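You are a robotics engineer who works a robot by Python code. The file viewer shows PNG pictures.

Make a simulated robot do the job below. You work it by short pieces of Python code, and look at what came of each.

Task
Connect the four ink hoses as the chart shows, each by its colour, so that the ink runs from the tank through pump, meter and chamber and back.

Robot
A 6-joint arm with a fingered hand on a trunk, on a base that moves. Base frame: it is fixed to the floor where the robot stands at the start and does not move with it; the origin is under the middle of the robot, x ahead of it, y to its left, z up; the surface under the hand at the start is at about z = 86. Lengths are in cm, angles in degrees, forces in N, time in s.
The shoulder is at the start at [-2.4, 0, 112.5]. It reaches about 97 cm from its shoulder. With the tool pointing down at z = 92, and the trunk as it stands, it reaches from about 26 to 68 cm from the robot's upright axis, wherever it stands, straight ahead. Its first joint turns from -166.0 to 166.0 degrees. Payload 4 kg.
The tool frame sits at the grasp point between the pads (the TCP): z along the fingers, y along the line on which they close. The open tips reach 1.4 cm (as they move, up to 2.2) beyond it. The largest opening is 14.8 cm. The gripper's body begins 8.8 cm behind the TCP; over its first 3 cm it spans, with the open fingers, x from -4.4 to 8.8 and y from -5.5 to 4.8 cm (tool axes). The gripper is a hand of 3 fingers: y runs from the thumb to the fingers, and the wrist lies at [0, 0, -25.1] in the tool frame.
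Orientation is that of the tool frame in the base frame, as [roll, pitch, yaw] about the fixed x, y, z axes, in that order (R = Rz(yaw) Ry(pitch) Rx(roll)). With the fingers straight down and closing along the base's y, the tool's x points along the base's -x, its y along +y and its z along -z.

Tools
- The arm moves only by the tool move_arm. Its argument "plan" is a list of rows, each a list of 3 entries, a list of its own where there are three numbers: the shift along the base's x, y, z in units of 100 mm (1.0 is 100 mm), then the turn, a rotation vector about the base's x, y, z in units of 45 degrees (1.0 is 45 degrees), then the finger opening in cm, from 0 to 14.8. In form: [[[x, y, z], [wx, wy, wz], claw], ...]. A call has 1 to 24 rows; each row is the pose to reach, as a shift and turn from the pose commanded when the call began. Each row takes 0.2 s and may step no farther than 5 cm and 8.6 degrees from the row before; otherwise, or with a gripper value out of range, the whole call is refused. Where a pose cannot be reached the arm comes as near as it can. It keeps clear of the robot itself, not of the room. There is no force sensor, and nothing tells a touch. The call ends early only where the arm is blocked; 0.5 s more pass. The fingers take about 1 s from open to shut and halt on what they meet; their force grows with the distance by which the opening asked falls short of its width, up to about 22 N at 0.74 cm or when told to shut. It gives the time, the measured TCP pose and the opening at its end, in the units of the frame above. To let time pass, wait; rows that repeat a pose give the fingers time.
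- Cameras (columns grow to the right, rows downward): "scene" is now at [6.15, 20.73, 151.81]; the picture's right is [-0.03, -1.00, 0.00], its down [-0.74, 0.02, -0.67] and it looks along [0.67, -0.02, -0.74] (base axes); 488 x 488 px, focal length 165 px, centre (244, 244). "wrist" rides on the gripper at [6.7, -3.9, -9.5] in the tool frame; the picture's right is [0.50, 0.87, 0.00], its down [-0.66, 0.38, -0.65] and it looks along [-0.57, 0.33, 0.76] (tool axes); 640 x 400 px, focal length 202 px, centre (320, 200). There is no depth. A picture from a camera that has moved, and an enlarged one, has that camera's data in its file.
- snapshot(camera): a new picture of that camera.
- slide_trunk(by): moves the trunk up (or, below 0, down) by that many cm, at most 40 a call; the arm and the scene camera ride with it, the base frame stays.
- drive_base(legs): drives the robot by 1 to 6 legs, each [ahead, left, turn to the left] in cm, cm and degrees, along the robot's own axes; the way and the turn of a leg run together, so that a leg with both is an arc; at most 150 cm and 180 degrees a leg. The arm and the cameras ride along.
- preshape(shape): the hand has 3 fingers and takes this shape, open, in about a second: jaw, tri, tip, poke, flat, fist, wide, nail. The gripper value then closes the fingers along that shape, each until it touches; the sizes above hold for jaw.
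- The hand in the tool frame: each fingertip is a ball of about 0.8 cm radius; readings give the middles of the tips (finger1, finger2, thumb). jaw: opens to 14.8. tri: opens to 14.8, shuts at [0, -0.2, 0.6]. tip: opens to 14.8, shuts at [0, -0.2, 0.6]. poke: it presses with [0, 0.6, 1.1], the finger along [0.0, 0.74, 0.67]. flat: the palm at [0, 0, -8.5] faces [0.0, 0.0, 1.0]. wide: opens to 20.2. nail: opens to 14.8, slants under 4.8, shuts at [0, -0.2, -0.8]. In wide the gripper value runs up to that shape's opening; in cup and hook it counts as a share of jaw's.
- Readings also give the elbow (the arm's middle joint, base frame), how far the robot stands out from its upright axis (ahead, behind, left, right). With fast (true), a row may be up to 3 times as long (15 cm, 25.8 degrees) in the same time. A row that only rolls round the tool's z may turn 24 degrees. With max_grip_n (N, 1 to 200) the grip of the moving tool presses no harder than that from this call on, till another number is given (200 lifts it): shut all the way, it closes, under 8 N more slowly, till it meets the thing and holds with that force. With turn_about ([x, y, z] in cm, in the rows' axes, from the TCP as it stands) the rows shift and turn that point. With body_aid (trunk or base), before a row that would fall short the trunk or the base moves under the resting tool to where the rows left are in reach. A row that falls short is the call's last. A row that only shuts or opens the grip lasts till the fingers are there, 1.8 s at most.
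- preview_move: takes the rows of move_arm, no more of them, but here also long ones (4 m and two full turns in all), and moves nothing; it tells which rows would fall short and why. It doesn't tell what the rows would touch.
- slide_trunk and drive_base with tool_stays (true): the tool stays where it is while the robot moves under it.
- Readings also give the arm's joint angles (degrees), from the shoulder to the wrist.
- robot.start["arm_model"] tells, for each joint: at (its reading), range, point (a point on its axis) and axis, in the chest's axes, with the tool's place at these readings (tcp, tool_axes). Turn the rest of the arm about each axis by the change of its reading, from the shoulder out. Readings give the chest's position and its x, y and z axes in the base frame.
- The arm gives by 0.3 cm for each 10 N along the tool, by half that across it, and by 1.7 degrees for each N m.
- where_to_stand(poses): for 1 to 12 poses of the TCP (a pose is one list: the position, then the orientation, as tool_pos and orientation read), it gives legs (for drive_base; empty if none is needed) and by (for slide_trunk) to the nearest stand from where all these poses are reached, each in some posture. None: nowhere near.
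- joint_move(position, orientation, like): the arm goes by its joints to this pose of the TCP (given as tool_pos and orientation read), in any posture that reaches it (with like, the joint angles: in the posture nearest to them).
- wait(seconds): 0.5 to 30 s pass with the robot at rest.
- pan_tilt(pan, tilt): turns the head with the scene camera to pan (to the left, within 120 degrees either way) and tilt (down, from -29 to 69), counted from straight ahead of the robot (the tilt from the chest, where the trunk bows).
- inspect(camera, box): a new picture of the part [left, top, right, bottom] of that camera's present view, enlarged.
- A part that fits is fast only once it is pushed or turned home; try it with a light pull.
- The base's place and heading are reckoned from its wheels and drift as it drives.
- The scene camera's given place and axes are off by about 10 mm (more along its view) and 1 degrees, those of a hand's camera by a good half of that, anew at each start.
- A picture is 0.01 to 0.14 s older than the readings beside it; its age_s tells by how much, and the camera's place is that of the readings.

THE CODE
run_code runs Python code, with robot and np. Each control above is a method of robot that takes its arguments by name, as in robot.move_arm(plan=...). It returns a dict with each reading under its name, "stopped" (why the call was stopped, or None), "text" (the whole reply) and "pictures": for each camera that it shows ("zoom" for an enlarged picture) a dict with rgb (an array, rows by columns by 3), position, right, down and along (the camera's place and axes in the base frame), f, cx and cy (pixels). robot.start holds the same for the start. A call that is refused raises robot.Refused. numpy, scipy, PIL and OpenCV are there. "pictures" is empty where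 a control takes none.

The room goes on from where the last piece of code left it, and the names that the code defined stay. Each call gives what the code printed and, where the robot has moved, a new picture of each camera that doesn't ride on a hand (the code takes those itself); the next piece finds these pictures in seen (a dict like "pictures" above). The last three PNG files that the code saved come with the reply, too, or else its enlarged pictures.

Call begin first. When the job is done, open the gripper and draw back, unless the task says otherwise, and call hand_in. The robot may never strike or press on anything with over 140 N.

Request:
begin()

```text
The code runs in /workdir/runs/start0.
time_s: 0.0
tool_pos: [42.21, 2.81, 131.43]
orientation: [180.0, 0.1, 179.9]
width: 14.78
shape: jaw
fingertips: [[7.1, 4.14, 0.6], [-7.09, 4.14, 0.58], [-0.07, -8.18, 0.59]]
joint angles: [-4.0, 3.3, 0.0, 72.3, -0.5, 96.8, -86.1]
elbow: [8.22, 0.43, 148.69]
trunk travel left (down, up): [-27.5, 4.2]
robot x, y, heading: [0.17, -0.01, 0.0]
stands out: [50.4, 27.8, 33.7, 26.0]
chest position: [-5.46, -0.01, 112.94]
chest axes: [[0.9912, 0.0, -0.1322], [0.0, 1.0, 0.0], [0.1322, 0.0, 0.9912]]
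head pan, tilt: [-1.7, 47.7]
at 0 s; pictures: scene
```

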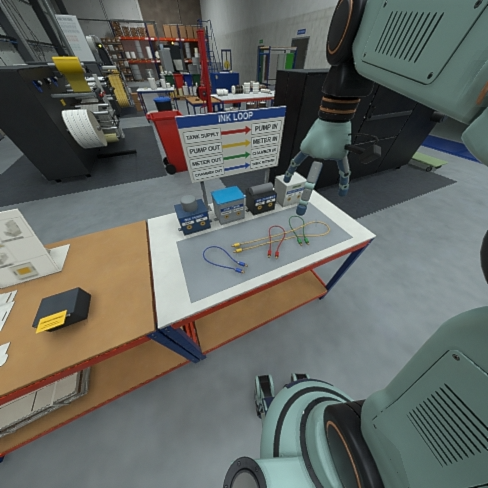

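```python
from PIL import Image
import cv2, json
print({k:v for k,v in robot.start.items() if k not in('pictures',)})
def save(p,name):
    Image.fromarray(np.asarray(p['rgb']).astype(np.uint8)).save(name)
r=robot.inspect(camera='scene',box=[170,100,295,190]); save(r['pictures']['zoom'],'a.png')
r=robot.inspect(camera='scene',box=[165,165,345,305]); save(r['pictures']['zoom'],'b.png')
print({k:v for k,v in r['pictures']['zoom'].items() if k!='rgb'}, r['pictures']['zoom']['rgb'].shape)
r=robot.snapshot(camera='wrist'); save(r['pictures']['wrist'],'c.png')
print({k:v for k,v in r['pictures']['wrist'].items() if k!='rgb'})
```

```text
{'stopped': None, 'text': 'time_s: 0.0\ntool_pos: [42.21, 2.81, 131.43]\norientation: [180.0, 0.1, 179.9]\nwidth: 14.78\nshape: jaw\nfingertips: [[7.1, 4.14, 0.6], [-7.09, 4.14, 0.58], [-0.07, -8.18, 0.59]]\njoint angles: [-4.0, 3.3, 0.0, 72.3, -0.5, 96.8, -86.1]\nelbow: [8.22, 0.43, 148.69]\ntrunk travel left (down, up): [-27.5, 4.2]\nrobot x, y, heading: [0.17, -0.01, 0.0]\nstands out: [50.4, 27.8, 33.7, 26.0]\nchest position: [-5.46, -0.01, 112.94]\nchest axes: [[0.9912, 0.0, -0.1322], [0.0, 1.0, 0.0], [0.1322, 0.0, 0.9912]]\nhead pan, tilt: [-1.7, 47.7]', 'time_s': 0.0, 'tool_pos': [42.21, 2.81, 131.43], 'orientation': [180.0, 0.1, 179.9], 'width': 14.78, 'shape': 'jaw', 'fingertips': [[7.1, 4.14, 0.6], [-7.09, 4.14, 0.58], [-0.07, -8.18, 0.59]], 'joint angles': [-4.0, 3.3, 0.0, 72.3, -0.5, 96.8, -86.1], 'elbow': [8.22, 0.43, 148.69], 'trunk travel left (down, up)': [-27.5, 4.2], 'robot x, y, heading': [0.17, -0.01, 0.0], 'stands out': [50.4, 27.8, 33.7, 26.0], 'chest position': [-5.46, -0.01, 112.94], 'chest axes': [[0.9912, 0.0, -0.1322], [0.0, 1.0, 0.0], [0.1322, 0.0, 0.9912]], 'head pan, tilt': [-1.7, 47.7], 'arm_model': {'at': [-4.01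, 3.27, 0.0, 72.31, -0.54, 96.78, -86.08], 'range': [[-164.0, 164.0], [-84.0, 118.0], [0.0, 0.0], [2.0, 147.0], [-164.0, 164.0], [-115.0, 115.0], [-172.0, 172.0]], 'point': [[3.0, 0.0, -16.75], [3.0, 0.0, 0.0], [3.64, 0.05, 11.21], [8.92, 0.42, 37.16], [18.66, 1.1, 43.6], [41.37, 2.69, 49.45], [42.3, 2.69, 42.51]], 'axis': [[0.0, 0.0, -1.0], [-0.0699, 0.9976, 0.0], [0.0, 0.0, 0.0], [-0.0699, 0.9976, 0.0], [0.9661, 0.0677, 0.2489], [-0.0676, 0.9977, -0.0091], [0.1331, 0.0, -0.9911]], 'slides': [False, False, False, False, False, False, False], 'tcp': [44.7, 2.69, 24.6], 'tool_axes': [[-0.9911, 0.0001, -0.1331], [0.0001, 1.0, 0.0], [0.1331, 0.0, -0.9911]]}}
{'position': array([  6.15,  20.73, 151.81]), 'right': array([-0.0301, -0.9995,  0.    ]), 'down': array([-0.7393,  0.0222, -0.673 ]), 'along': array([ 0.6727, -0.0202, -0.7396]), 'f': 448.2, 'cx': 214.2, 'cy': 268.4, 'age_s': 0.136} (488, 488, 3)
{'position': array([ 35.41,  -1.19, 140.74]), 'right': array([-0.5   ,  0.8661, -0.0019]), 'down': array([0.6536, 0.3788, 0.6552]), 'along': array([ 0.5682,  0.3263, -0.7554]), 'f': 201.6, 'cx': 320.0, 'cy': 200.0, 'age_s': 0.114}
at 0 s; pictures: a.png, b.png, c.png
```

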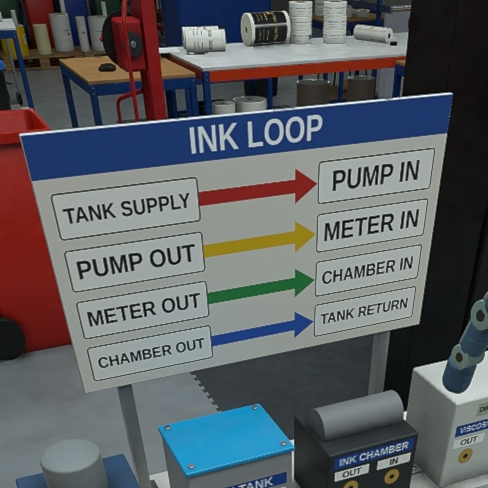

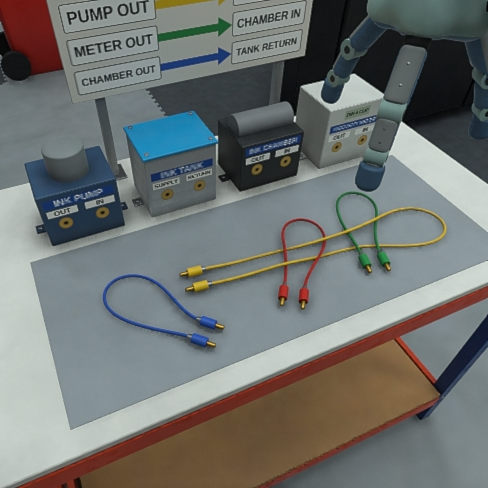

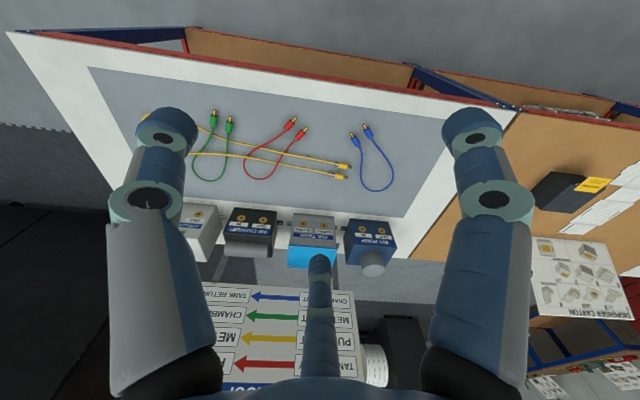

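```python
def ray(p,u,v):
    d=np.array(p['along'])+np.array(p['right'])*(u-p['cx'])/p['f']+np.array(p['down'])*(v-p['cy'])/p['f']
    return np.array(p['position'],float),d/np.linalg.norm(d)
def onz(p,u,v,z):
    o,d=ray(p,u,v); return o+d*(z-o[2])/d[2]
def proj(p,X):
    d=np.array(X,float)-p['position']; z=d@p['along']
    return np.array([p['cx']+p['f']*(d@p['right'])/z, p['cy']+p['f']*(d@p['down'])/z])
def zoom(cam,box,name):
    r=robot.inspect(camera=cam,box=box); p=r['pictures']['zoom']; save(p,name); return p
za=zoom('scene',[170,170,250,250],'a.png')
zb=zoom('scene',[235,160,315,240],'b.png')
zc=zoom('scene',[230,195,335,280],'c.png')
s0=robot.start['pictures']['scene']
for n,(u,v) in dict(tl=(147,219),bl=(157,329),br=(375,236),matbl=(191,303),mattl=(176,241),matbr=(353,237),mattr=(310,202)).items():
    print(n,onz(s0,u,v,86))
```

```text
tl [88.91867037 78.81649351 86.        ]
bl [24.84320106 52.08528588 86.        ]
br [ 69.87470627 -54.97880899  86.        ]
matbl [34.25727382 41.43005445 86.        ]
mattl [69.34654068 56.06621278 86.        ]
matbr [ 69.46668613 -42.22190201  86.        ]
mattr [104.35841149 -28.44968884  86.        ]
at 0 s; pictures: a.png, b.png, c.png
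```

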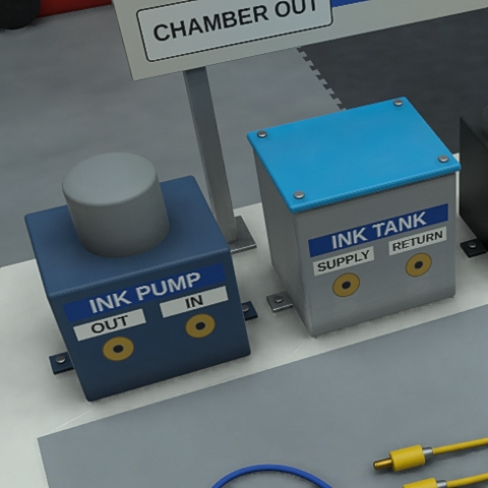

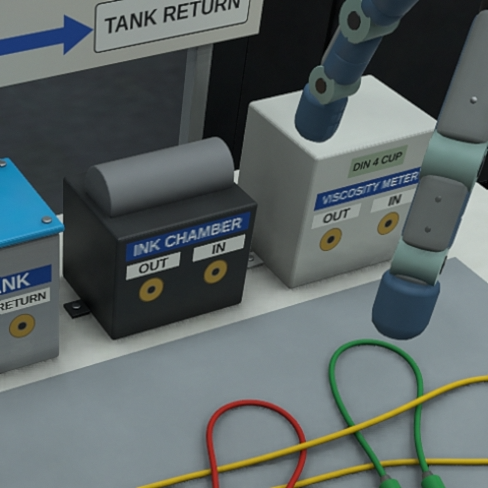

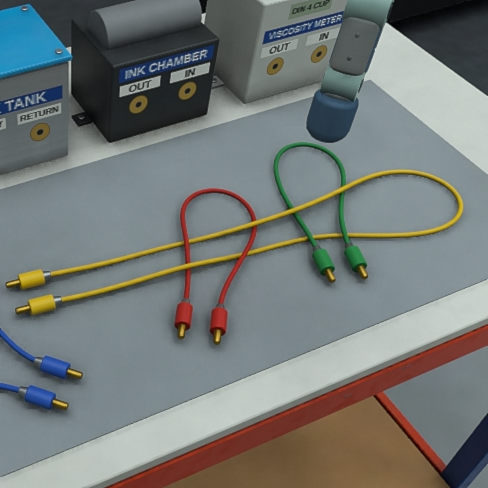

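```python
wa=zoom('wrist',[160,180,400,330],'a.png')
wb=zoom('wrist',[140,90,400,210],'b.png')
zd=zoom('scene',[255,205,335,265],'c.png')
for p in (wa,wb,zd): print(p['rgb'].shape,p['f'],p['cx'],p['cy'])
```

```text
(400, 640, 3) 537.6 426.7 53.3
(400, 640, 3) 496.2 443.1 323.1
(488, 488, 3) 1008.6 -67.1 298.9
at 0 s; pictures: a.png, b.png, c.png
```

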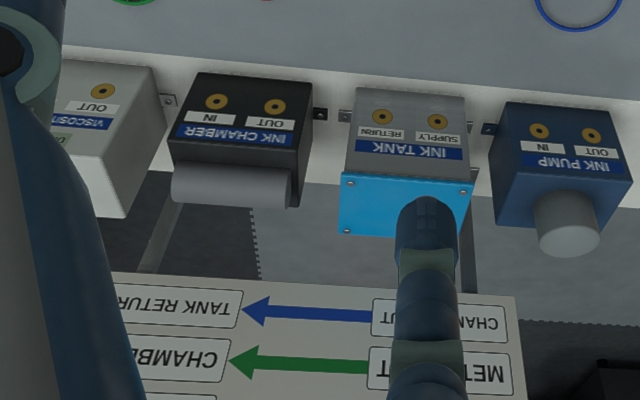

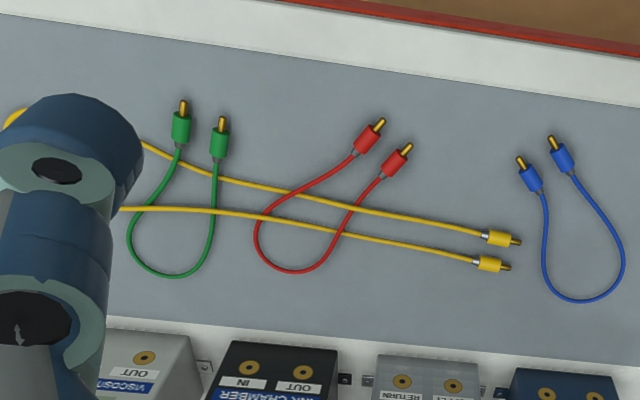

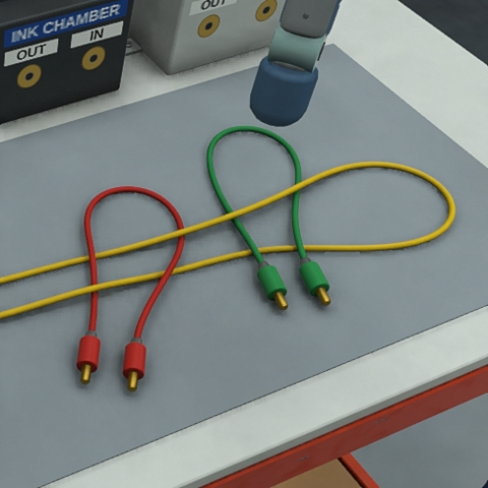

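```python
def tri(obs):
    A=np.zeros((3,3));b=np.zeros(3);rs=[]
    for p,u,v in obs:
        o,d=ray(p,u,v);M=np.eye(3)-np.outer(d,d);A+=M;b+=M@o;rs.append((o,M))
    X=np.linalg.solve(A,b)
    return X,[round(float(np.linalg.norm(M@(X-o))),2) for o,M in rs]
np.set_printoptions(precision=2,suppress=True)
S={'pump_out':[(za,118,349),(wa,591,135)],'pump_in':[(za,200,326),(wa,539,131)],'tank_sup':[(za,346,285),(wa,437,121)],'tank_ret':[(za,419,265),(wa,382,117)],
'ch_out':[(zb,151,289),(wa,275,106)],'ch_in':[(zb,215,272),(wa,217,102)],'m_out':[(zb,330,239),(wa,103,91)],
'g1':[(zd,274,283),(wb,219,144)],'g2':[(zd,314,277),(wb,182,128)],'r1':[(zd,89,351),(wb,393,162)],'r2':[(zd,134,358),(wb,366,139)],'y1':[(zc,32,279),(wb,490,264)],'y2':[(zc,41,305),(wb,499,238)],'b1':[(zc,55,367),(wb,531,179)],'b2':[(zc,40,397),(wb,562,159)]}
for k,o in S.items(): print(k,*tri(o))
```

```text
pump_out [75.07 48.71 90.48] [0.22, 0.22]
pump_in [78.12 41.77 90.43] [0.2, 0.2]
tank_sup [84.11 28.5  90.02] [0.31, 0.31]
tank_ret [87.25 21.41 89.95] [0.25, 0.25]
ch_out [93.41  7.9  89.49] [0.45, 0.45]
ch_in [97.12  0.68 89.  ] [0.37, 0.37]
m_out [104.15 -13.52  88.12] [0.55, 0.55]
g1 [ 66.56 -11.95  86.06] [0.5, 0.5]
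g2 [ 66.54 -15.55  86.67] [0.67, 0.67]
r1 [58.57  5.74 86.69] [0.61, 0.61]
r2 [57.73  2.06 86.67] [0.64, 0.64]
y1 [64.39 22.57 86.72] [0.3, 0.3]
y2 [60.73 21.55 86.41] [0.34, 0.34]
b1 [52.21 20.19 86.65] [0.3, 0.3]
b2 [48.53 21.75 86.75] [0.31, 0.31]
at 0 s; pictures: none, as the robot has not moved
```

```python
r=robot.pan_tilt(pan=0,tilt=69); print(r['text']); 
p=robot.snapshot(camera='scene')['pictures']['scene']
z=zoom('scene',[150,200,400,450],'a.png')
```

```text
time_s: 1.2
tool_pos: [42.21, 2.81, 131.43]
orientation: [180.0, 0.1, 179.9]
width: 14.78
shape: jaw
fingertips: [[7.1, 4.14, 0.6], [-7.09, 4.14, 0.58], [-0.07, -8.18, 0.59]]
joint angles: [-4.0, 3.3, 0.0, 72.3, -0.5, 96.8, -86.1]
elbow: [8.22, 0.43, 148.69]
trunk travel left (down, up): [-27.5, 4.2]
robot x, y, heading: [0.17, -0.01, 0.0]
stands out: [50.4, 27.8, 33.5, 26.0]
chest position: [-5.45, -0.01, 112.94]
chest axes: [[0.9912, 0.0, -0.1322], [0.0, 1.0, 0.0], [0.1322, 0.0, 0.9912]]
head pan, tilt: [0.0, 68.7]
at 1 s; pictures: scene, a.png
```

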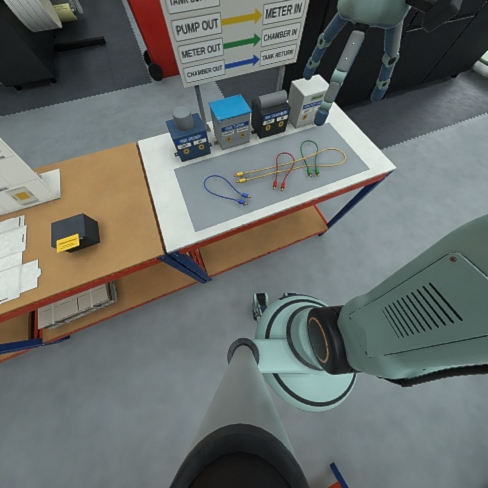

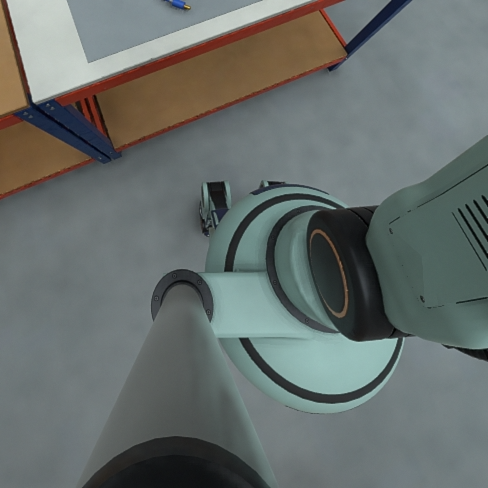

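```python
r=robot.drive_base(legs=[[0,0,24],[16,-14,0]]); print(r['text'])
r=robot.pan_tilt(pan=-12,tilt=52)
for sh in ['tri','tip','nail','jaw']:
    r=robot.preshape(shape=sh)
    for w in [6,4,3,2,1.5,0]:
        r=robot.move_arm(plan=[[[0,0,0],[0,0,0],w]]*2)
        print(sh,w,r['width'],r['fingertips'])
print(r['text'])
```

```text
time_s: 4.7
tool_pos: [58.12, 13.01, 131.4]
orientation: [180.0, 0.2, -156.2]
width: 14.78
shape: jaw
fingertips: [[7.1, 4.14, 0.6], [-7.09, 4.14, 0.58], [-0.07, -8.18, 0.59]]
joint angles: [-4.0, 3.3, 0.0, 72.3, -0.5, 96.8, -86.1]
elbow: [28.13, -2.72, 148.51]
trunk travel left (down, up): [-27.5, 4.2]
robot x, y, heading: [20.28, -6.43, 23.7]
stands out: [50.4, 27.8, 33.4, 26.0]
chest position: [15.69, -8.64, 112.95]
chest axes: [[0.9066, 0.4006, -0.1324], [-0.4042, 0.9147, 0.0002], [0.1212, 0.0533, 0.9912]]
head pan, tilt: [0.0, 68.7]
tri 6 6.02 [[3.14, 1.96, 0.63], [-3.24, 1.91, 0.57], [-0.04, -3.82, 0.55]]
tri 4 4.01 [[2.41, 1.36, 0.52], [-2.3, 1.44, 0.48], [-0.11, -2.67, 0.58]]
tri 3 2.77 [[1.43, 0.86, 0.41], [-1.52, 0.93, 0.38], [0.02, -1.94, 0.49]]
tri 2 1.87 [[1.48, 0.77, 0.56], [-1.54, 0.8, 0.65], [-0.05, -1.86, 0.63]]
tri 1.5 1.33 [[1.19, 0.61, 0.66], [-1.25, 0.71, 0.55], [0.0, -1.45, 0.59]]
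tri 0 0.02 [[0.5, 0.29, 0.53], [-0.46, 0.18, 0.61], [-0.04, -0.6, 0.61]]
tip 6 5.95 [[3.16, 1.91, 0.62], [-3.29, 1.9, 0.58], [-0.07, -3.84, 0.59]]
tip 4 3.95 [[2.45, 1.36, 0.57], [-2.48, 1.44, 0.58], [0.01, -2.84, 0.61]]
tip 3 2.99 [[1.9, 1.09, 0.6], [-1.85, 1.09, 0.56], [-0.01, -2.29, 0.6]]
tip 2 1.95 [[0.91, 0.66, 0.28], [-0.89, 0.51, 0.3], [-0.01, -1.37, 0.42]]
tip 1.5 1.47 [[1.19, 0.72, 0.53], [-1.22, 0.75, 0.5], [-0.03, -1.43, 0.55]]
tip 0 0.0 [[0.5, 0.31, 0.57], [-0.52, 0.33, 0.62], [0.0, -0.5, 0.59]]
nail 6 5.98 [[3.19, 1.89, -0.13], [-3.23, 1.91, -0.25], [0.02, -3.78, -0.1]]
nail 4 3.95 [[2.4, 1.4, -0.89], [-2.38, 1.37, -0.94], [0.02, -2.74, -0.83]]
nail 3 3.03 [[1.9, 1.15, -0.85], [-2.05, 1.07, -0.87], [0.02, -2.28, -0.76]]
nail 2 1.93 [[1.41, 0.93, -0.81], [-1.34, 0.8, -0.67], [0.01, -1.73, -0.78]]
nail 1.5 1.35 [[1.24, 0.79, -0.89], [-1.18, 0.69, -0.95], [0.0, -1.48, -0.77]]
nail 0 0.0 [[0.58, 0.43, -0.85], [-0.56, 0.27, -0.89], [-0.01, -0.45, -0.93]]
jaw 6 6.03 [[3.3, 1.85, 0.58], [-3.3, 1.92, 0.64], [0.01, -3.76, 0.61]]
jaw 4 3.82 [[2.3, 1.28, 0.48], [-2.32, 1.24, 0.54], [0.02, -2.73, 0.59]]
jaw 3 2.81 [[1.42, 0.93, 0.31], [-1.55, 0.83, 0.45], [0.07, -2.0, 0.5]]
jaw 2 1.85 [[1.45, 0.92, 0.63], [-1.48, 0.83, 0.71], [-0.03, -1.76, 0.69]]
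jaw 1.5 1.55 [[1.26, 0.78, 0.48], [-1.25, 0.68, 0.47], [0.0, -1.48, 0.58]]
jaw 0 0.0 [[0.55, 0.46, 0.58], [-0.51, 0.38, 0.5], [0.06, -0.47, 0.55]]
time_s: 42.5
tool_pos: [58.12, 13.01, 131.4]
orientation: [180.0, 0.2, -156.2]
width: 0.0
shape: jaw
fingertips: [[0.55, 0.46, 0.58], [-0.51, 0.38, 0.5], [0.06, -0.47, 0.55]]
joint angles: [-4.0, 3.3, 0.0, 72.3, -0.5, 96.8, -86.1]
elbow: [28.14, -2.89, 148.49]
joints allow a turn about the tool's z of: [250.0, -80.0]
trunk travel left (down, up): [-27.5, 4.2]
robot x, y, heading: [20.31, -6.44, 23.7]
stands out: [47.3, 27.8, 34.8, 26.0]
chest position: [15.69, -8.64, 112.95]
chest axes: [[0.9066, 0.4006, -0.1322], [-0.4042, 0.9147, 0.0], [0.1209, 0.0534, 0.9912]]
head pan, tilt: [-12.0, 51.9]
at 43 s; pictures: scene
```

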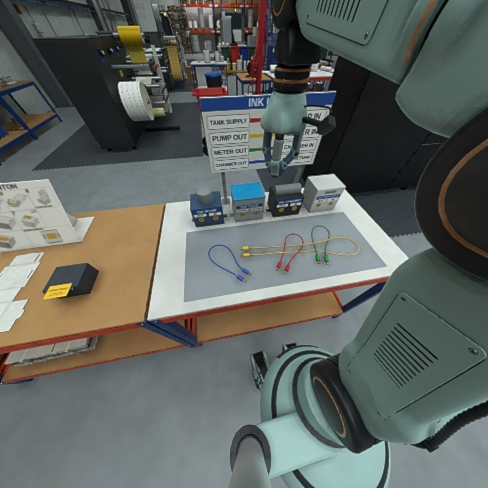

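```python
z=zoom('scene',[245,85,345,185],'a.png')
r=robot.move_arm(plan=[[[0,0,0],[0,0,0],3]]*4); print(r['width'],r['fingertips'])
z=zoom('scene',[245,85,345,185],'b.png')
p=robot.snapshot(camera='wrist')['pictures']['wrist']; save(p,'c.png')
print(r['text'], r['pictures'].keys())
```

```text
2.99 [[2.02, 1.07, 0.58], [-2.0, 1.04, 0.62], [0.03, -2.33, 0.58]]
time_s: 44.1
tool_pos: [58.12, 13.01, 131.4]
orientation: [180.0, 0.2, -156.2]
width: 2.99
shape: jaw
fingertips: [[2.02, 1.07, 0.58], [-2.0, 1.04, 0.62], [0.03, -2.33, 0.58]]
joint angles: [-4.0, 3.3, 0.0, 72.3, -0.5, 96.8, -86.1]
elbow: [28.14, -2.89, 148.49]
joints allow a turn about the tool's z of: [250.0, -80.0]
trunk travel left (down, up): [-27.5, 4.2]
robot x, y, heading: [20.31, -6.44, 23.7]
stands out: [48.2, 27.8, 34.8, 26.0]
chest position: [15.69, -8.64, 112.95]
chest axes: [[0.9066, 0.4006, -0.1322], [-0.4042, 0.9147, 0.0], [0.1209, 0.0534, 0.9912]]
head pan, tilt: [-12.0, 51.9] dict_keys([])
at 44 s; pictures: scene, a.png, b.png, c.png
```

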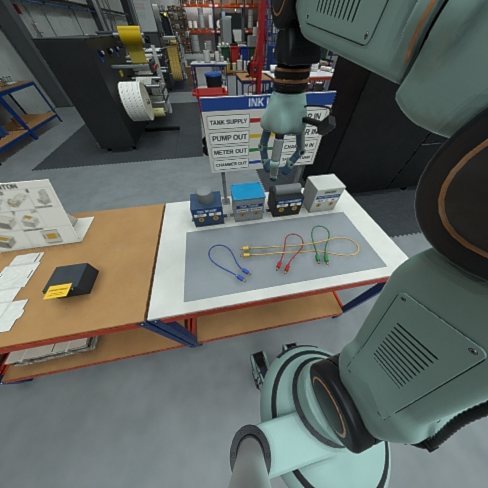

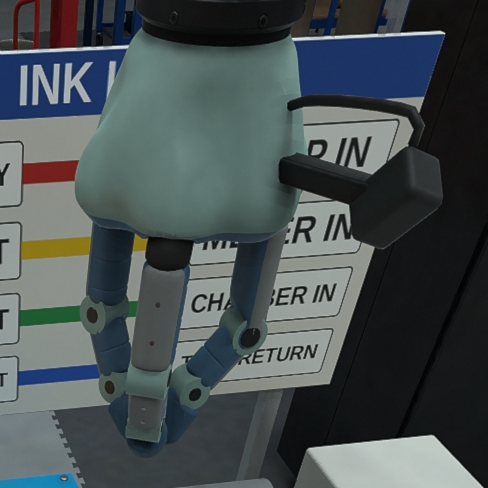

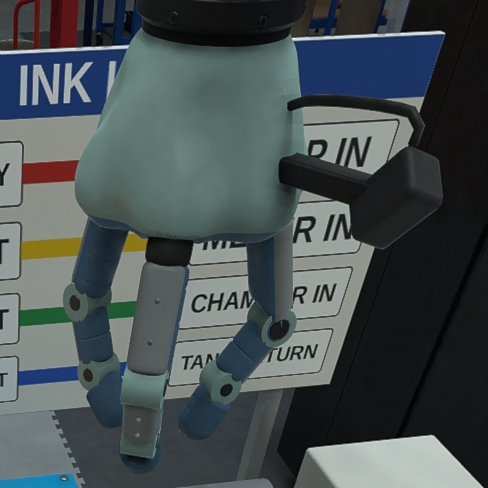

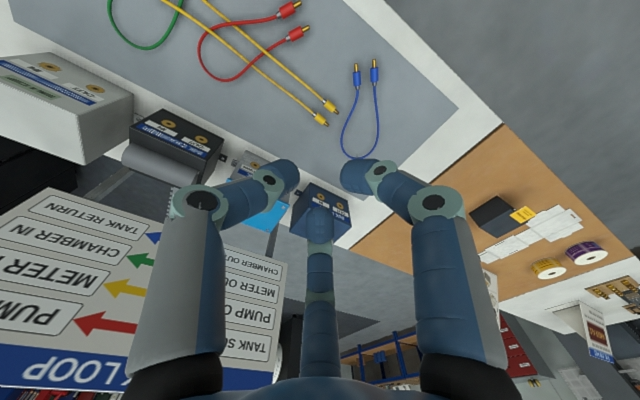

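```python
from scipy.spatial.transform import Rotation as Ro
LAST={'r':r}
def Rof(r): return Ro.from_euler('xyz',r['orientation'],degrees=True).as_matrix()
def cur(): 
    r=LAST['r']; return np.array(r['tool_pos'],float),Rof(r)
CMD={}
def sync():
    CMD['p'],CMD['R']=cur()
sync(); CMD['w']=3
def rows_to(p0,R0,pa,Ra,pb,Rb,w,step,astep):
    rv=Ro.from_matrix(Rb@Ra.T).as_rotvec()
    n=int(max(1,np.ceil(np.linalg.norm(pb-pa)/step-1e-6),np.ceil(np.degrees(np.linalg.norm(rv))/astep-1e-6)))
    out=[]
    for i in range(1,n+1):
        out.append((pa+(pb-pa)*i/n,Ro.from_rotvec(rv*i/n).as_matrix()@Ra,w))
    return out
def torow(p,R,w):
    return [[float(x) for x in (p-CMD['p'])/10],[float(x) for x in np.degrees(Ro.from_matrix(R@CMD['R'].T).as_rotvec())/45],float(w)]
def run(poses,**kw):
    r=None
    while poses:
        ch,poses=poses[:18],poses[18:]
        r=robot.move_arm(plan=[torow(*q) for q in ch],**kw); LAST['r']=r
        CMD['p'],CMD['R'],CMD['w']=np.array(ch[-1][0]),ch[-1][1],ch[-1][2]
        if r['stopped']:
            print('STOPPED',r['stopped'],r['text']); sync(); return r
    e=np.array(r['tool_pos'])-CMD['p']
    if np.linalg.norm(e)>0.6: print('ERR',e,r['text'])
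    return r
def go(p=None,R=None,w=None,step=3,astep=7,**kw):
    p=CMD['p'] if p is None else np.array(p,float); R=CMD['R'] if R is None else R; w=CMD['w'] if w is None else w
    return run(rows_to(None,None,CMD['p'],CMD['R'],p,R,w,step,astep),**kw)
def grip(w,n=3,**kw): return run([(CMD['p'],CMD['R'],w)]*n,**kw)
def prev(p,R):
    ps=rows_to(None,None,CMD['p'],CMD['R'],np.array(p,float),R,CMD['w'],12,20)
    return robot.preview_move(plan=[torow(*q) for q in ps])['text']
def Rz(a): return Ro.from_euler('z',a,degrees=True).as_matrix()
def Ry(a): return Ro.from_euler('y',a,degrees=True).as_matrix()
def Rx(a): return Ro.from_euler('x',a,degrees=True).as_matrix()
RD=np.diag([-1.,1,-1])
H=24.0
def T(a,b,z): return Rz(H)@np.array([a,b,z],float)
def Ti(X): return Rz(-H)@np.array(X,float)
def st():
    r=LAST['r']; print('T',Ti(r['tool_pos']),'ori',r['orientation'],'w',r['width'],'j',r['joint angles'],'t',r['time_s'],r['fingertips'])
PICS={}
def wshot(name,box=None):
    if box is None: p=robot.snapshot(camera='wrist')['pictures']['wrist']
    else: p=robot.inspect(camera='wrist',box=[int(round(b)) for b in box])['pictures']['zoom']
    p=dict(p); p['tp'],p['tR']=cur(); p['tips']=np.array(LAST['r']['fingertips']); PICS[name]=p; save(p,name+'.png'); return p
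for k,o in S.items(): print(k,Ti(tri(o)[0]))
st()
print(prev(T(56,-4,104),Rz(H+30)@RD))
```

```text
pump_out [88.39 13.97 90.48]
pump_in [88.36  6.39 90.43]
tank_sup [88.43 -8.17 90.02]
tank_ret [ 88.42 -15.92  89.95]
ch_out [ 88.55 -30.78  89.49]
ch_in [ 89.   -38.88  89.  ]
m_out [ 89.65 -54.71  88.12]
g1 [ 55.95 -37.99  86.06]
g2 [ 54.46 -41.27  86.67]
r1 [ 55.84 -18.58  86.69]
r2 [ 53.58 -21.59  86.67]
y1 [68.01 -5.57 86.72]
y2 [64.24 -5.01 86.41]
b1 [55.91 -2.79 86.65]
b2 [53.18  0.13 86.75]
T [ 58.39 -11.75 131.4 ] ori [180.0, 0.2, -156.2] w 2.99 j [-4.0, 3.3, 0.0, 72.3, -0.5, 96.8, -86.1] t 44.1 [[2.02, 1.07, 0.58], [-2.0, 1.04, 0.62], [0.03, -2.33, 0.58]]
every row is in reach
fingertips at the last pose, as now bent (base frame): [[50.6, 18.2, 103.4], [53.0, 21.4, 103.4], [54.6, 17.8, 103.4]]
at 44 s; pictures: scene
```

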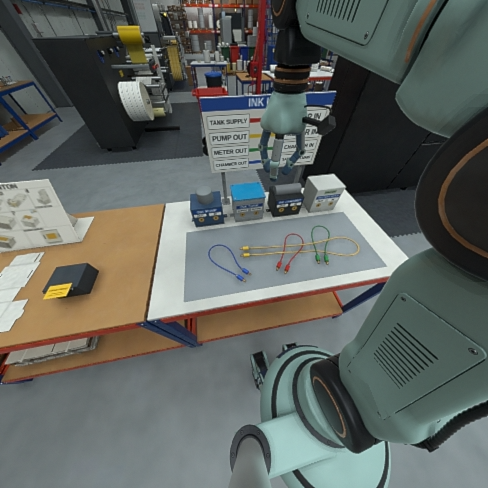

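```python
RC=Rz(H-30)@RD
go(T(62,-3,110),RC,12); go(T(62,-3,97)); st()
wshot('v1')
go(T(56,-8,95)); st(); wshot('v2')
go(T(56,4,95)); st(); wshot('v3')
```

```text
T [61.83 -2.76 97.04] ori [-179.8, -0.3, 174.2] w 11.88 j [-14.0, 22.4, 0.0, 103.7, -2.4, 46.8, -44.8] t 47.6 [[5.97, 3.42, 0.59], [-5.92, 3.36, 0.64], [0.01, -6.83, 0.65]]
T [55.74 -7.98 94.97] ori [-180.0, -0.2, 174.2] w 11.88 j [-9.0, 16.4, 0.0, 118.8, -1.8, 37.4, -49.9] t 48.5 [[5.97, 3.42, 0.59], [-5.92, 3.36, 0.64], [0.01, -6.83, 0.65]]
T [55.93  4.16 95.01] ori [-179.8, -0.2, 174.1] w 11.88 j [-24.5, 20.9, 0.0, 111.7, -4.9, 41.0, -32.3] t 49.8 [[5.97, 3.42, 0.59], [-5.92, 3.36, 0.64], [0.01, -6.83, 0.65]]
at 50 s; pictures: scene, v1.png, v2.png, v3.png
```

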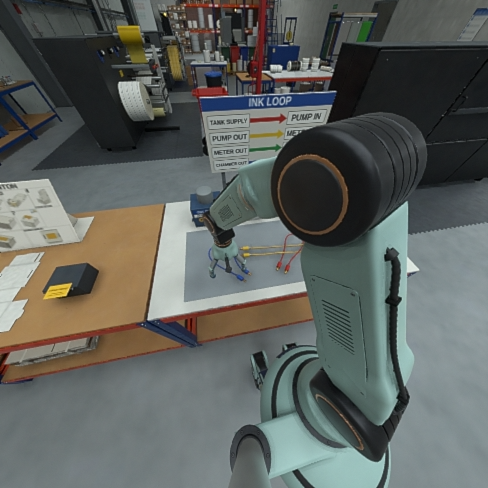

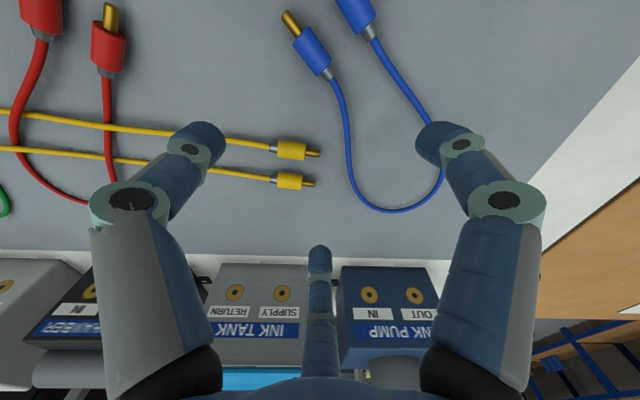

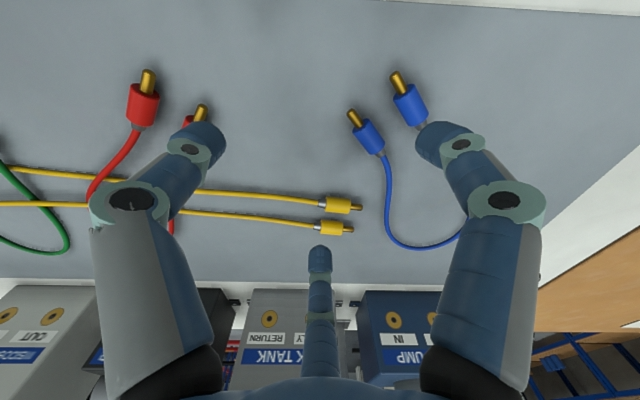

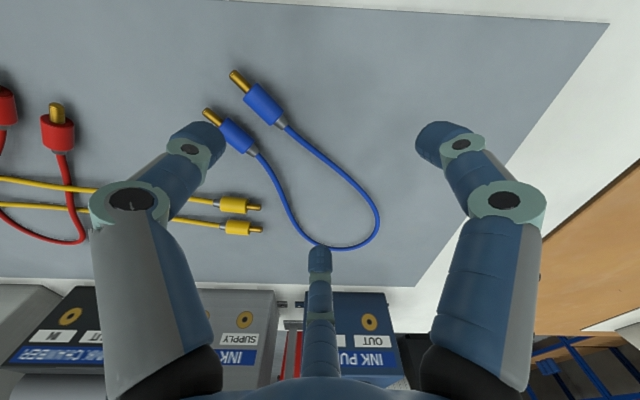

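```python
go(T(58,-1,93)); st(); p=wshot('v4')
c=proj(p,T(54.5,-1.5,86.6)); print(c)
wshot('v4z',[c[0]-80,max(0,c[1]-50),c[0]+80,max(0,c[1]-50)+100])
wshot('v4y',[200,150,360,250])
```

```text
T [57.87 -0.96 92.95] ori [-179.9, -0.4, 174.2] w 11.88 j [-17.2, 22.9, 0.0, 112.1, -3.3, 38.1, -40.7] t 50.6 [[5.97, 3.42, 0.59], [-5.92, 3.36, 0.64], [0.01, -6.83, 0.65]]
[313.49 104.62]
at 51 s; pictures: scene, v4.png, v4z.png, v4y.png
```

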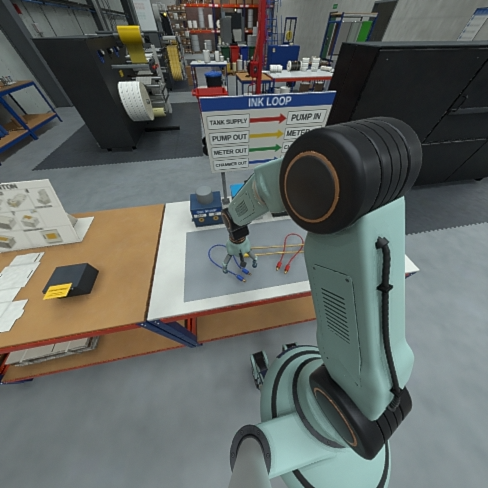

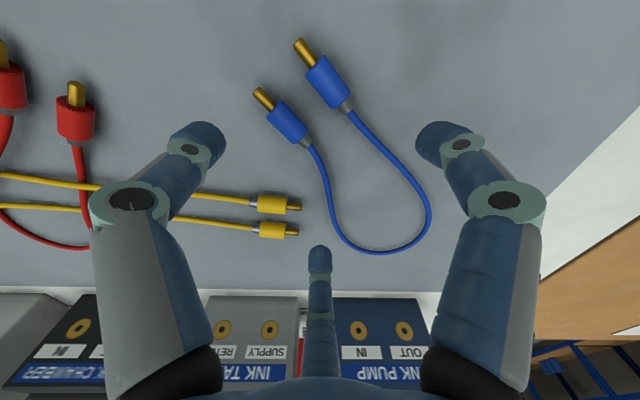

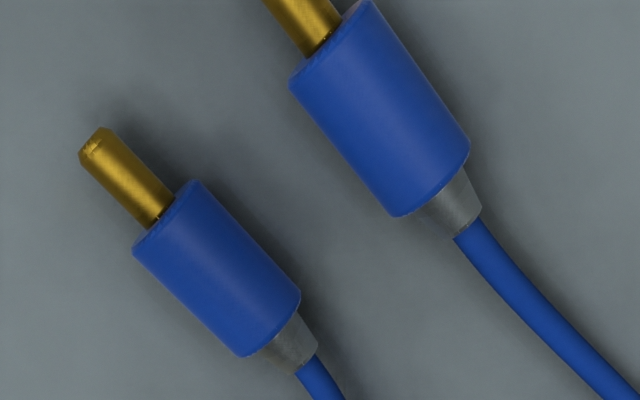

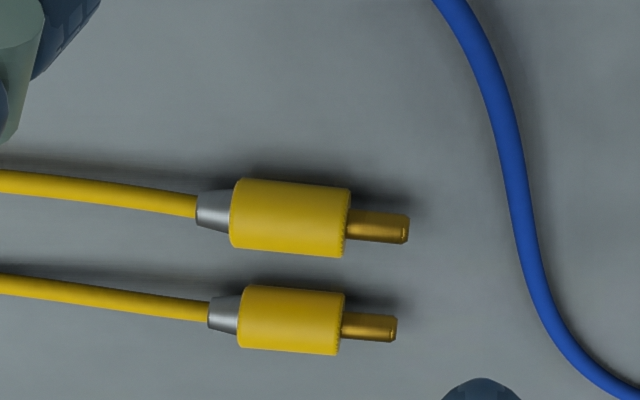

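```python
def hsv(p): return cv2.cvtColor(np.asarray(p['rgb']).astype(np.uint8),cv2.COLOR_RGB2HSV).astype(int)
def cmask(p,c):
    h=hsv(p);Hh,Ss,V=h[...,0],h[...,1],h[...,2]
    if c=='gold': m=(Hh>=12)&(Hh<=32)&(Ss>110)&(V>35)
    if c=='y': m=(Hh>=20)&(Hh<=32)&(Ss>140)&(V>50)
    if c=='b': m=(Hh>=105)&(Hh<=120)&(Ss>165)&(V>40)
    if c=='r': m=((Hh<=6)|(Hh>=172))&(Ss>140)&(V>35)
    if c=='g': m=(Hh>=55)&(Hh<=80)&(Ss>130)&(V>30)
    return m.astype(np.uint8)
def zbox(c,w=107):
    h=w*400/640
    l=int(np.clip(round(c[0]-w/2),0,640-w)); t=int(np.clip(round(c[1]-h/2),0,400-np.ceil(h)))
    return [l,t,l+w,t+int(round(h))]
def wz(box):
    p=dict(robot.inspect(camera='wrist',box=box)['pictures']['zoom']); p['tp'],p['tR']=cur(); return p
def wfull():
    p=dict(robot.snapshot(camera='wrist')['pictures']['wrist']); p['tp'],p['tR']=cur(); return p
def ring(p,X):
    m=cmask(p,'gold'); c=proj(p,X)
    cs,_=cv2.findContours(m,cv2.RETR_EXTERNAL,cv2.CHAIN_APPROX_NONE)
    best=None
    for k in cs:
        if len(k)<40: continue
        e=cv2.fitEllipse(k); A=np.pi*e[1][0]*e[1][1]/4; a=cv2.contourArea(k)
        if abs(a/A-1)>0.03 or a<300: continue
        x,y,w_,h_=cv2.boundingRect(k)
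        if x<2 or y<2 or x+w_>m.shape[1]-2 or y+h_>m.shape[0]-2: continue
        d=np.hypot(e[0][0]-c[0],e[0][1]-c[1])
        if d<max(e[1])*1.2 and (best is None or d<best[0]): best=(d,e,k)
    return best
SOCK={k:tri(o)[0] for k,o in S.items() if len(k)>2}
SOCK['m_in']=SOCK['m_out']+T(0,-7.6,0)
OBS=[]
def look_socks(names,keep=True):
    f=wfull(); out={}
    for k in names:
        c=proj(f,SOCK[k])
        if not(15<c[0]<625 and 15<c[1]<385): continue
        p=wz(zbox(c,112)); b=ring(p,SOCK[k])
        if b is None: continue
        q={kk:v for kk,v in p.items() if kk!='rgb'}
        out[k]=(p,b)
        if keep: OBS.append((k,q,b[1],b[2][:,0,:].astype(float)))
    return out
names=['pump_out','pump_in','tank_sup','tank_ret','ch_out','ch_in']
o=look_socks(names); print({k:(v[1][1]) for k,v in o.items()})
save(o['pump_in'][0],'a.png')
go(T(68,-1,99));o=look_socks(names); print(list(o))
go(T(72,6,98),Rz(H)@Ry(-20)@Rz(-30)@RD);o=look_socks(names); print(list(o)); st()
save(o['pump_in'][0],'b.png'); wshot('c')
```

```text
{'pump_out': ((293.4578552246094, 223.25222778320312), (83.68074035644531, 117.66824340820312), 143.8911590576172), 'pump_in': ((288.7118835449219, 221.77748107910156), (90.85443115234375, 112.21769714355469), 155.1009063720703), 'tank_sup': ((278.0847473144531, 235.3170166015625), (93.50088500976562, 115.29935455322266), 27.691604614257812), 'tank_ret': ((267.9252624511719, 232.43179321289062), (88.22096252441406, 122.06781005859375), 36.667091369628906), 'ch_in': ((185.7874755859375, 255.03707885742188), (73.61853790283203, 165.53614807128906), 53.35935592651367)}
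['pump_out', 'pump_in', 'tank_sup', 'tank_ret', 'ch_in']
['pump_out', 'pump_in', 'tank_sup', 'ch_out', 'ch_in']
T [71.75  6.01 98.08] ori [169.8, 16.8, 172.7] w 11.88 j [-23.0, 28.2, 0.0, 94.8, -18.8, 33.0, -23.7] t 52.9 [[5.97, 3.42, 0.59], [-5.92, 3.36, 0.64], [0.01, -6.83, 0.65]]
at 53 s; pictures: scene, a.png, b.png, c.png
```

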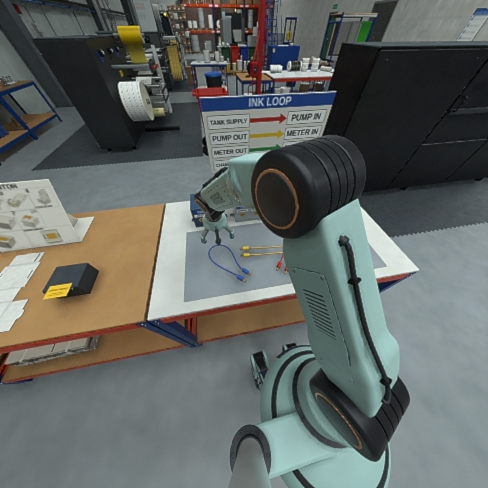

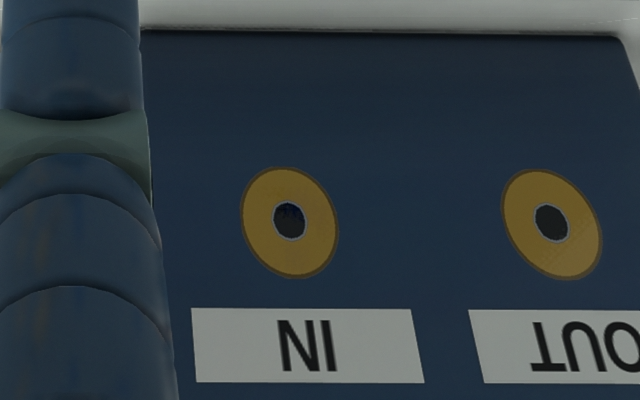

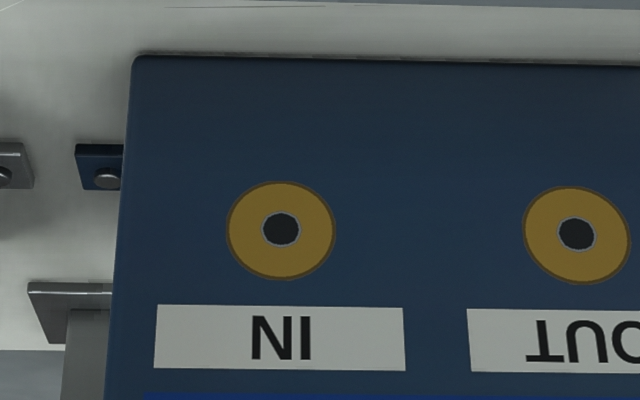

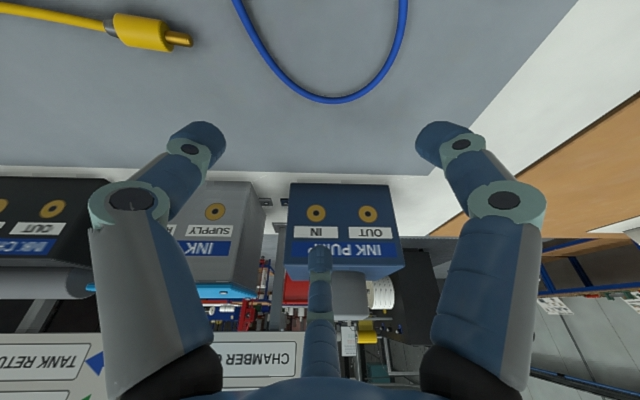

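```python
def RT(yaw,tilt,spin): # yaw of approach relative to the table's normal; tilt forward; spin about own axis (0: camera straight behind)
    return Rz(H+yaw)@Ry(-tilt)@Rz(-30+spin)@RD
views=[((74,-10,97),(0,25,0)),((74,-12,98),(0,25,40)),((72,-22,100),(0,25,-40)),((74,-32,97),(0,25,0)),((72,-30,102),(-20,10,-30)),((66,-16,110),(0,0,0)),((66,-10,105),(10,10,50)),((70,0,104),(20,15,-60)),((75,8,96),(0,30,-20)),((60,0,100),(0,30,0))]
names=list(SOCK)
for pos,ang in views:
    r=go(T(*pos),RT(*ang)); robot.wait(seconds=0.5) if False else None
    o=look_socks(names); print(pos,ang,list(o),r['joint angles'])
print(len(OBS))
```

```text
(74, -10, 97) (0, 25, 0) ['pump_in', 'tank_sup', 'tank_ret'] [-5.4, 24.9, 0.0, 103.7, -8.7, 19.4, -47.6]
(74, -12, 98) (0, 25, 40) ['pump_out', 'pump_in', 'tank_sup', 'tank_ret', 'ch_out'] [-3.0, 23.7, 0.0, 103.8, -4.6, 20.1, -93.2]
(72, -22, 100) (0, 25, -40) ['tank_sup', 'tank_ret', 'ch_out', 'ch_in', 'm_out', 'm_in'] [9.5, 20.0, 0.0, 106.3, 14.7, 22.2, -41.7]
(74, -32, 97) (0, 25, 0) ['pump_in', 'tank_ret', 'ch_out', 'ch_in'] [20.1, 28.5, 0.0, 97.8, 26.3, 25.1, -101.8]
(72, -30, 102) (-20, 10, -30) ['tank_ret', 'ch_out', 'ch_in', 'm_out', 'm_in'] [15.3, 27.2, 0.0, 86.4, 1.8, 49.3, -26.2]
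(66, -16, 110) (0, 0, 0) ['pump_in', 'tank_sup', 'tank_ret', 'ch_out', 'ch_in'] [1.6, 16.6, 0.0, 88.8, 0.1, 67.0, -62.0]
(66, -10, 105) (10, 10, 50) ['pump_out', 'pump_in', 'tank_sup'] [-4.7, 14.0, 0.0, 102.6, 0.4, 46.0, -116.0]
(70, 0, 104) (20, 15, -60) ['pump_in', 'tank_sup', 'tank_ret', 'ch_out', 'ch_in'] [-14.3, 20.1, 0.0, 95.9, -0.2, 41.9, -5.9]
Traceback (most recent call last):
  File "code12", line 8, in <module>
    o=look_socks(names); print(pos,ang,list(o),r['joint angles'])
  File "code11", line 41, in look_socks
    p=wz(zbox(c,112)); b=ring(p,SOCK[k])
                         ~~~~^^^^^^^^^^^
  File "code11", line 27, in ring
    if abs(a/A-1)>0.03 or a<300: continue
           ~^~
ZeroDivisionError: float division by zero
at 72 s; pictures: scene, 157_zoom.png, 158_zoom.png, 161_zoom.png
```

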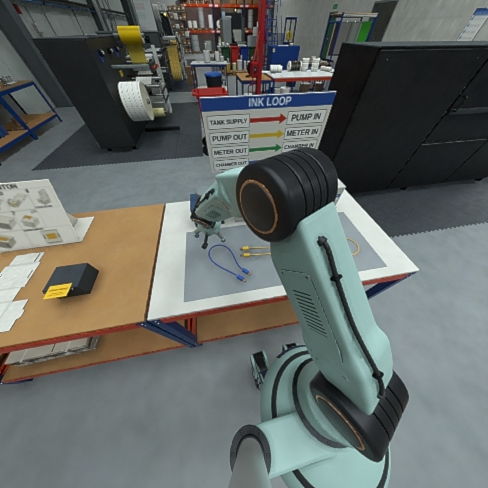

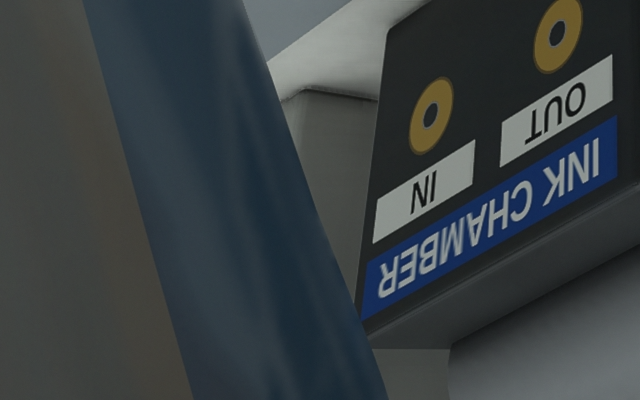

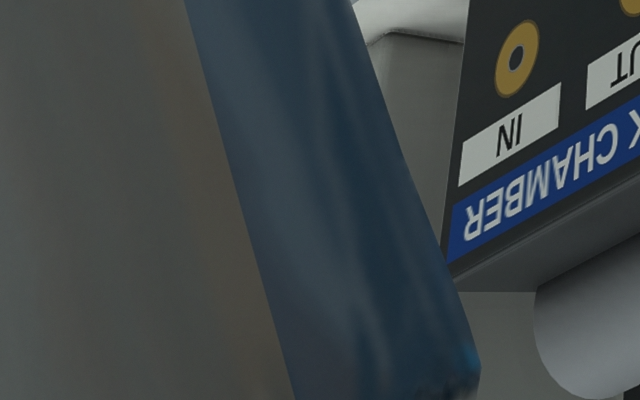

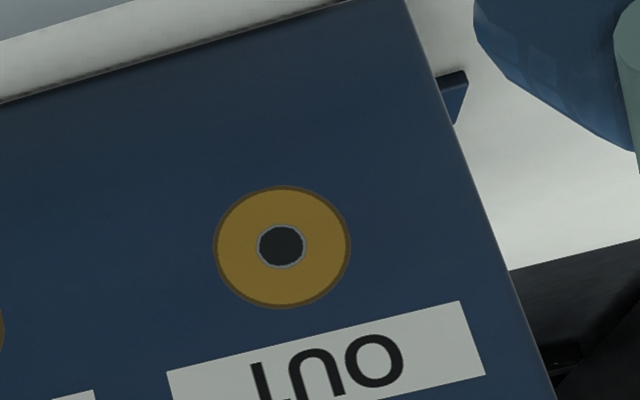

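```python
def ring(p,X):
    m=cmask(p,'gold'); c=proj(p,X)
    cs,_=cv2.findContours(m,cv2.RETR_EXTERNAL,cv2.CHAIN_APPROX_NONE)
    best=None
    for k in cs:
        if len(k)<40: continue
        a=cv2.contourArea(k)
        if a<300: continue
        e=cv2.fitEllipse(k); A=np.pi*e[1][0]*e[1][1]/4+1e-6
        if abs(a/A-1)>0.03: continue
        x,y,w_,h_=cv2.boundingRect(k)
        if x<2 or y<2 or x+w_>m.shape[1]-2 or y+h_>m.shape[0]-2: continue
        d=np.hypot(e[0][0]-c[0],e[0][1]-c[1])
        if d<max(e[1])*1.2 and (best is None or d<best[0]): best=(d,e,k)
    return best
o=look_socks(names); print(list(o))
go(T(60,0,100),RT(0,30,0)); o=look_socks(names); print(list(o))
from scipy.optimize import least_squares
def camR(p): return np.array([p['right'],p['down'],p['along']]).T
rel=np.array([np.r_[q['tR'].T@(q['position']-q['tp']),Ro.from_matrix(q['tR'].T@camR(q)).as_rotvec(degrees=True)] for k,q,e,c in OBS])
print(rel.mean(0),rel.std(0))
def corr(p,h):
    q=dict(p); Rc=camR(p); q['position']=np.array(p['position'])+Rc@h[:3]; R2=Rc@Ro.from_rotvec(h[3:6],degrees=True).as_matrix()
    q['right'],q['down'],q['along']=R2.T; return q
ks=list(SOCK)
th=np.linspace(0,2*np.pi,16,endpoint=False)
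def res(x,use=None):
    out=[]
    for k,q,e,c in OBS:
        X=x[7:].reshape(-1,3)[ks.index(k)]
        qq=corr(q,x[:6]); qq['f']=q['f']*(1+x[6])
        out+=list((proj(qq,X)-np.array(e[0])-0.5)/q['f']*200)
    return np.r_[out,x[:3]/0.6*0.3,x[3:6]/0.6*0.3,x[6]/0.002]
x0=np.r_[np.zeros(7),np.concatenate([SOCK[k] for k in ks])]
sol=least_squares(res,x0,loss='soft_l1',f_scale=0.5)
print(sol.x[:7]); 
for k,X in zip(ks,sol.x[7:].reshape(-1,3)): print(k,Ti(X))
rr=res(sol.x)[:-7].reshape(-1,2); print(np.sqrt((rr**2).mean(0)))
for (k,q,e,c),d in zip(OBS,rr): print(k,d,end=' | ')
```

```text
['pump_out', 'pump_in', 'tank_sup', 'tank_ret', 'm_in']
['pump_out', 'pump_in', 'tank_sup', 'tank_ret', 'm_in']
[  6.67  -3.94  -9.36 -36.94 -21.33  57.35] [0.09 0.11 0.12 0.09 0.1  0.07]
[-0.14 -0.29 -0.26 -0.72  0.07  0.23 -0.  ]
pump_out [87.6  12.74 91.77]
pump_in [87.61  5.22 91.59]
tank_sup [86.84 -9.13 91.66]
tank_ret [ 86.67 -16.77  91.58]
ch_out [ 86.05 -31.19  91.58]
ch_in [ 85.86 -38.78  91.56]
m_out [ 85.38 -53.57  91.42]
m_in [ 85.37 -53.5   91.48]
[7.85 1.98]
pump_out [0.47 0.04] | pump_in [ 0.1 -0.6] | tank_sup [ 0.29 -0.47] | tank_ret [ 0.21 -0.58] | ch_in [ 1.38 -0.47] | pump_out [ 0.23 -1.13] | pump_in [-0.04 -0.89] | tank_sup [ 0.38 -0.83] | tank_ret [ 0.57 -0.63] | ch_in [1.79 0.09] | pump_out [-0.07 -1.26] | pump_in [-0.12 -1.29] | tank_sup [-0.54 -1.06] | ch_out [-0.66 -0.76] | ch_in [-57.45  -1.24] | pump_in [0.58 0.66] | tank_sup [0.77 0.82] | tank_ret [0.28 0.77] | pump_out [-0.25 -0.01] | pump_in [-1.16 -0.58] | tank_sup [-0.05  0.07] | tank_ret [-0.28  0.01] | ch_out [0.45 0.43] | tank_sup [ 0.04 -0.54] | tank_ret [-0.58  0.02] | ch_out [-0.51  0.05] | ch_in [0.2  0.02] | m_out [-0.16 -0.02] | m_in [0.05 0.18] | pump_in [ 1.2  -0.15] | tank_ret [ 0.22 -0.12] |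 ch_out [-0.27  0.07] | ch_in [-0.12  0.58] | tank_ret [-0.22 -0.39] | ch_out [-0.09 -0.3 ] | ch_in [ 0.63 -0.13] | m_out [0.16 0.03] | m_in [0.37 0.17] | pump_in [-1.56  1.22] | tank_sup [-1.05  0.69] | tank_ret [-1.37  0.8 ] | ch_out [-1.65  0.5 ] | ch_in [-1.51  0.79] | pump_out [-1.   -0.72] | pump_in [-1.8  -1.11] | tank_sup [-1.45 -1.06] | pump_in [0.1  0.61] | tank_sup [0.14 0.47] | tank_ret [0.5 0.5] | ch_out [0.6  0.52] | ch_in [-20.75  14.68] | pump_out [-0.07  1.  ] | pump_in [0.5  0.29] | tank_sup [-0.06  0.38] | tank_ret [-0.24  0.59] | m_in [-0.26 -0.73] | pump_out [0.37 0.86] | pump_in [0.25 0.49] | tank_sup [0.28 0.49] | tank_ret [0.25 0.28] | m_in [0.   0.08] |
at 74 s; pictures: scene, 179_zoom.png, 180_zoom.png, 181_zoom.png
```

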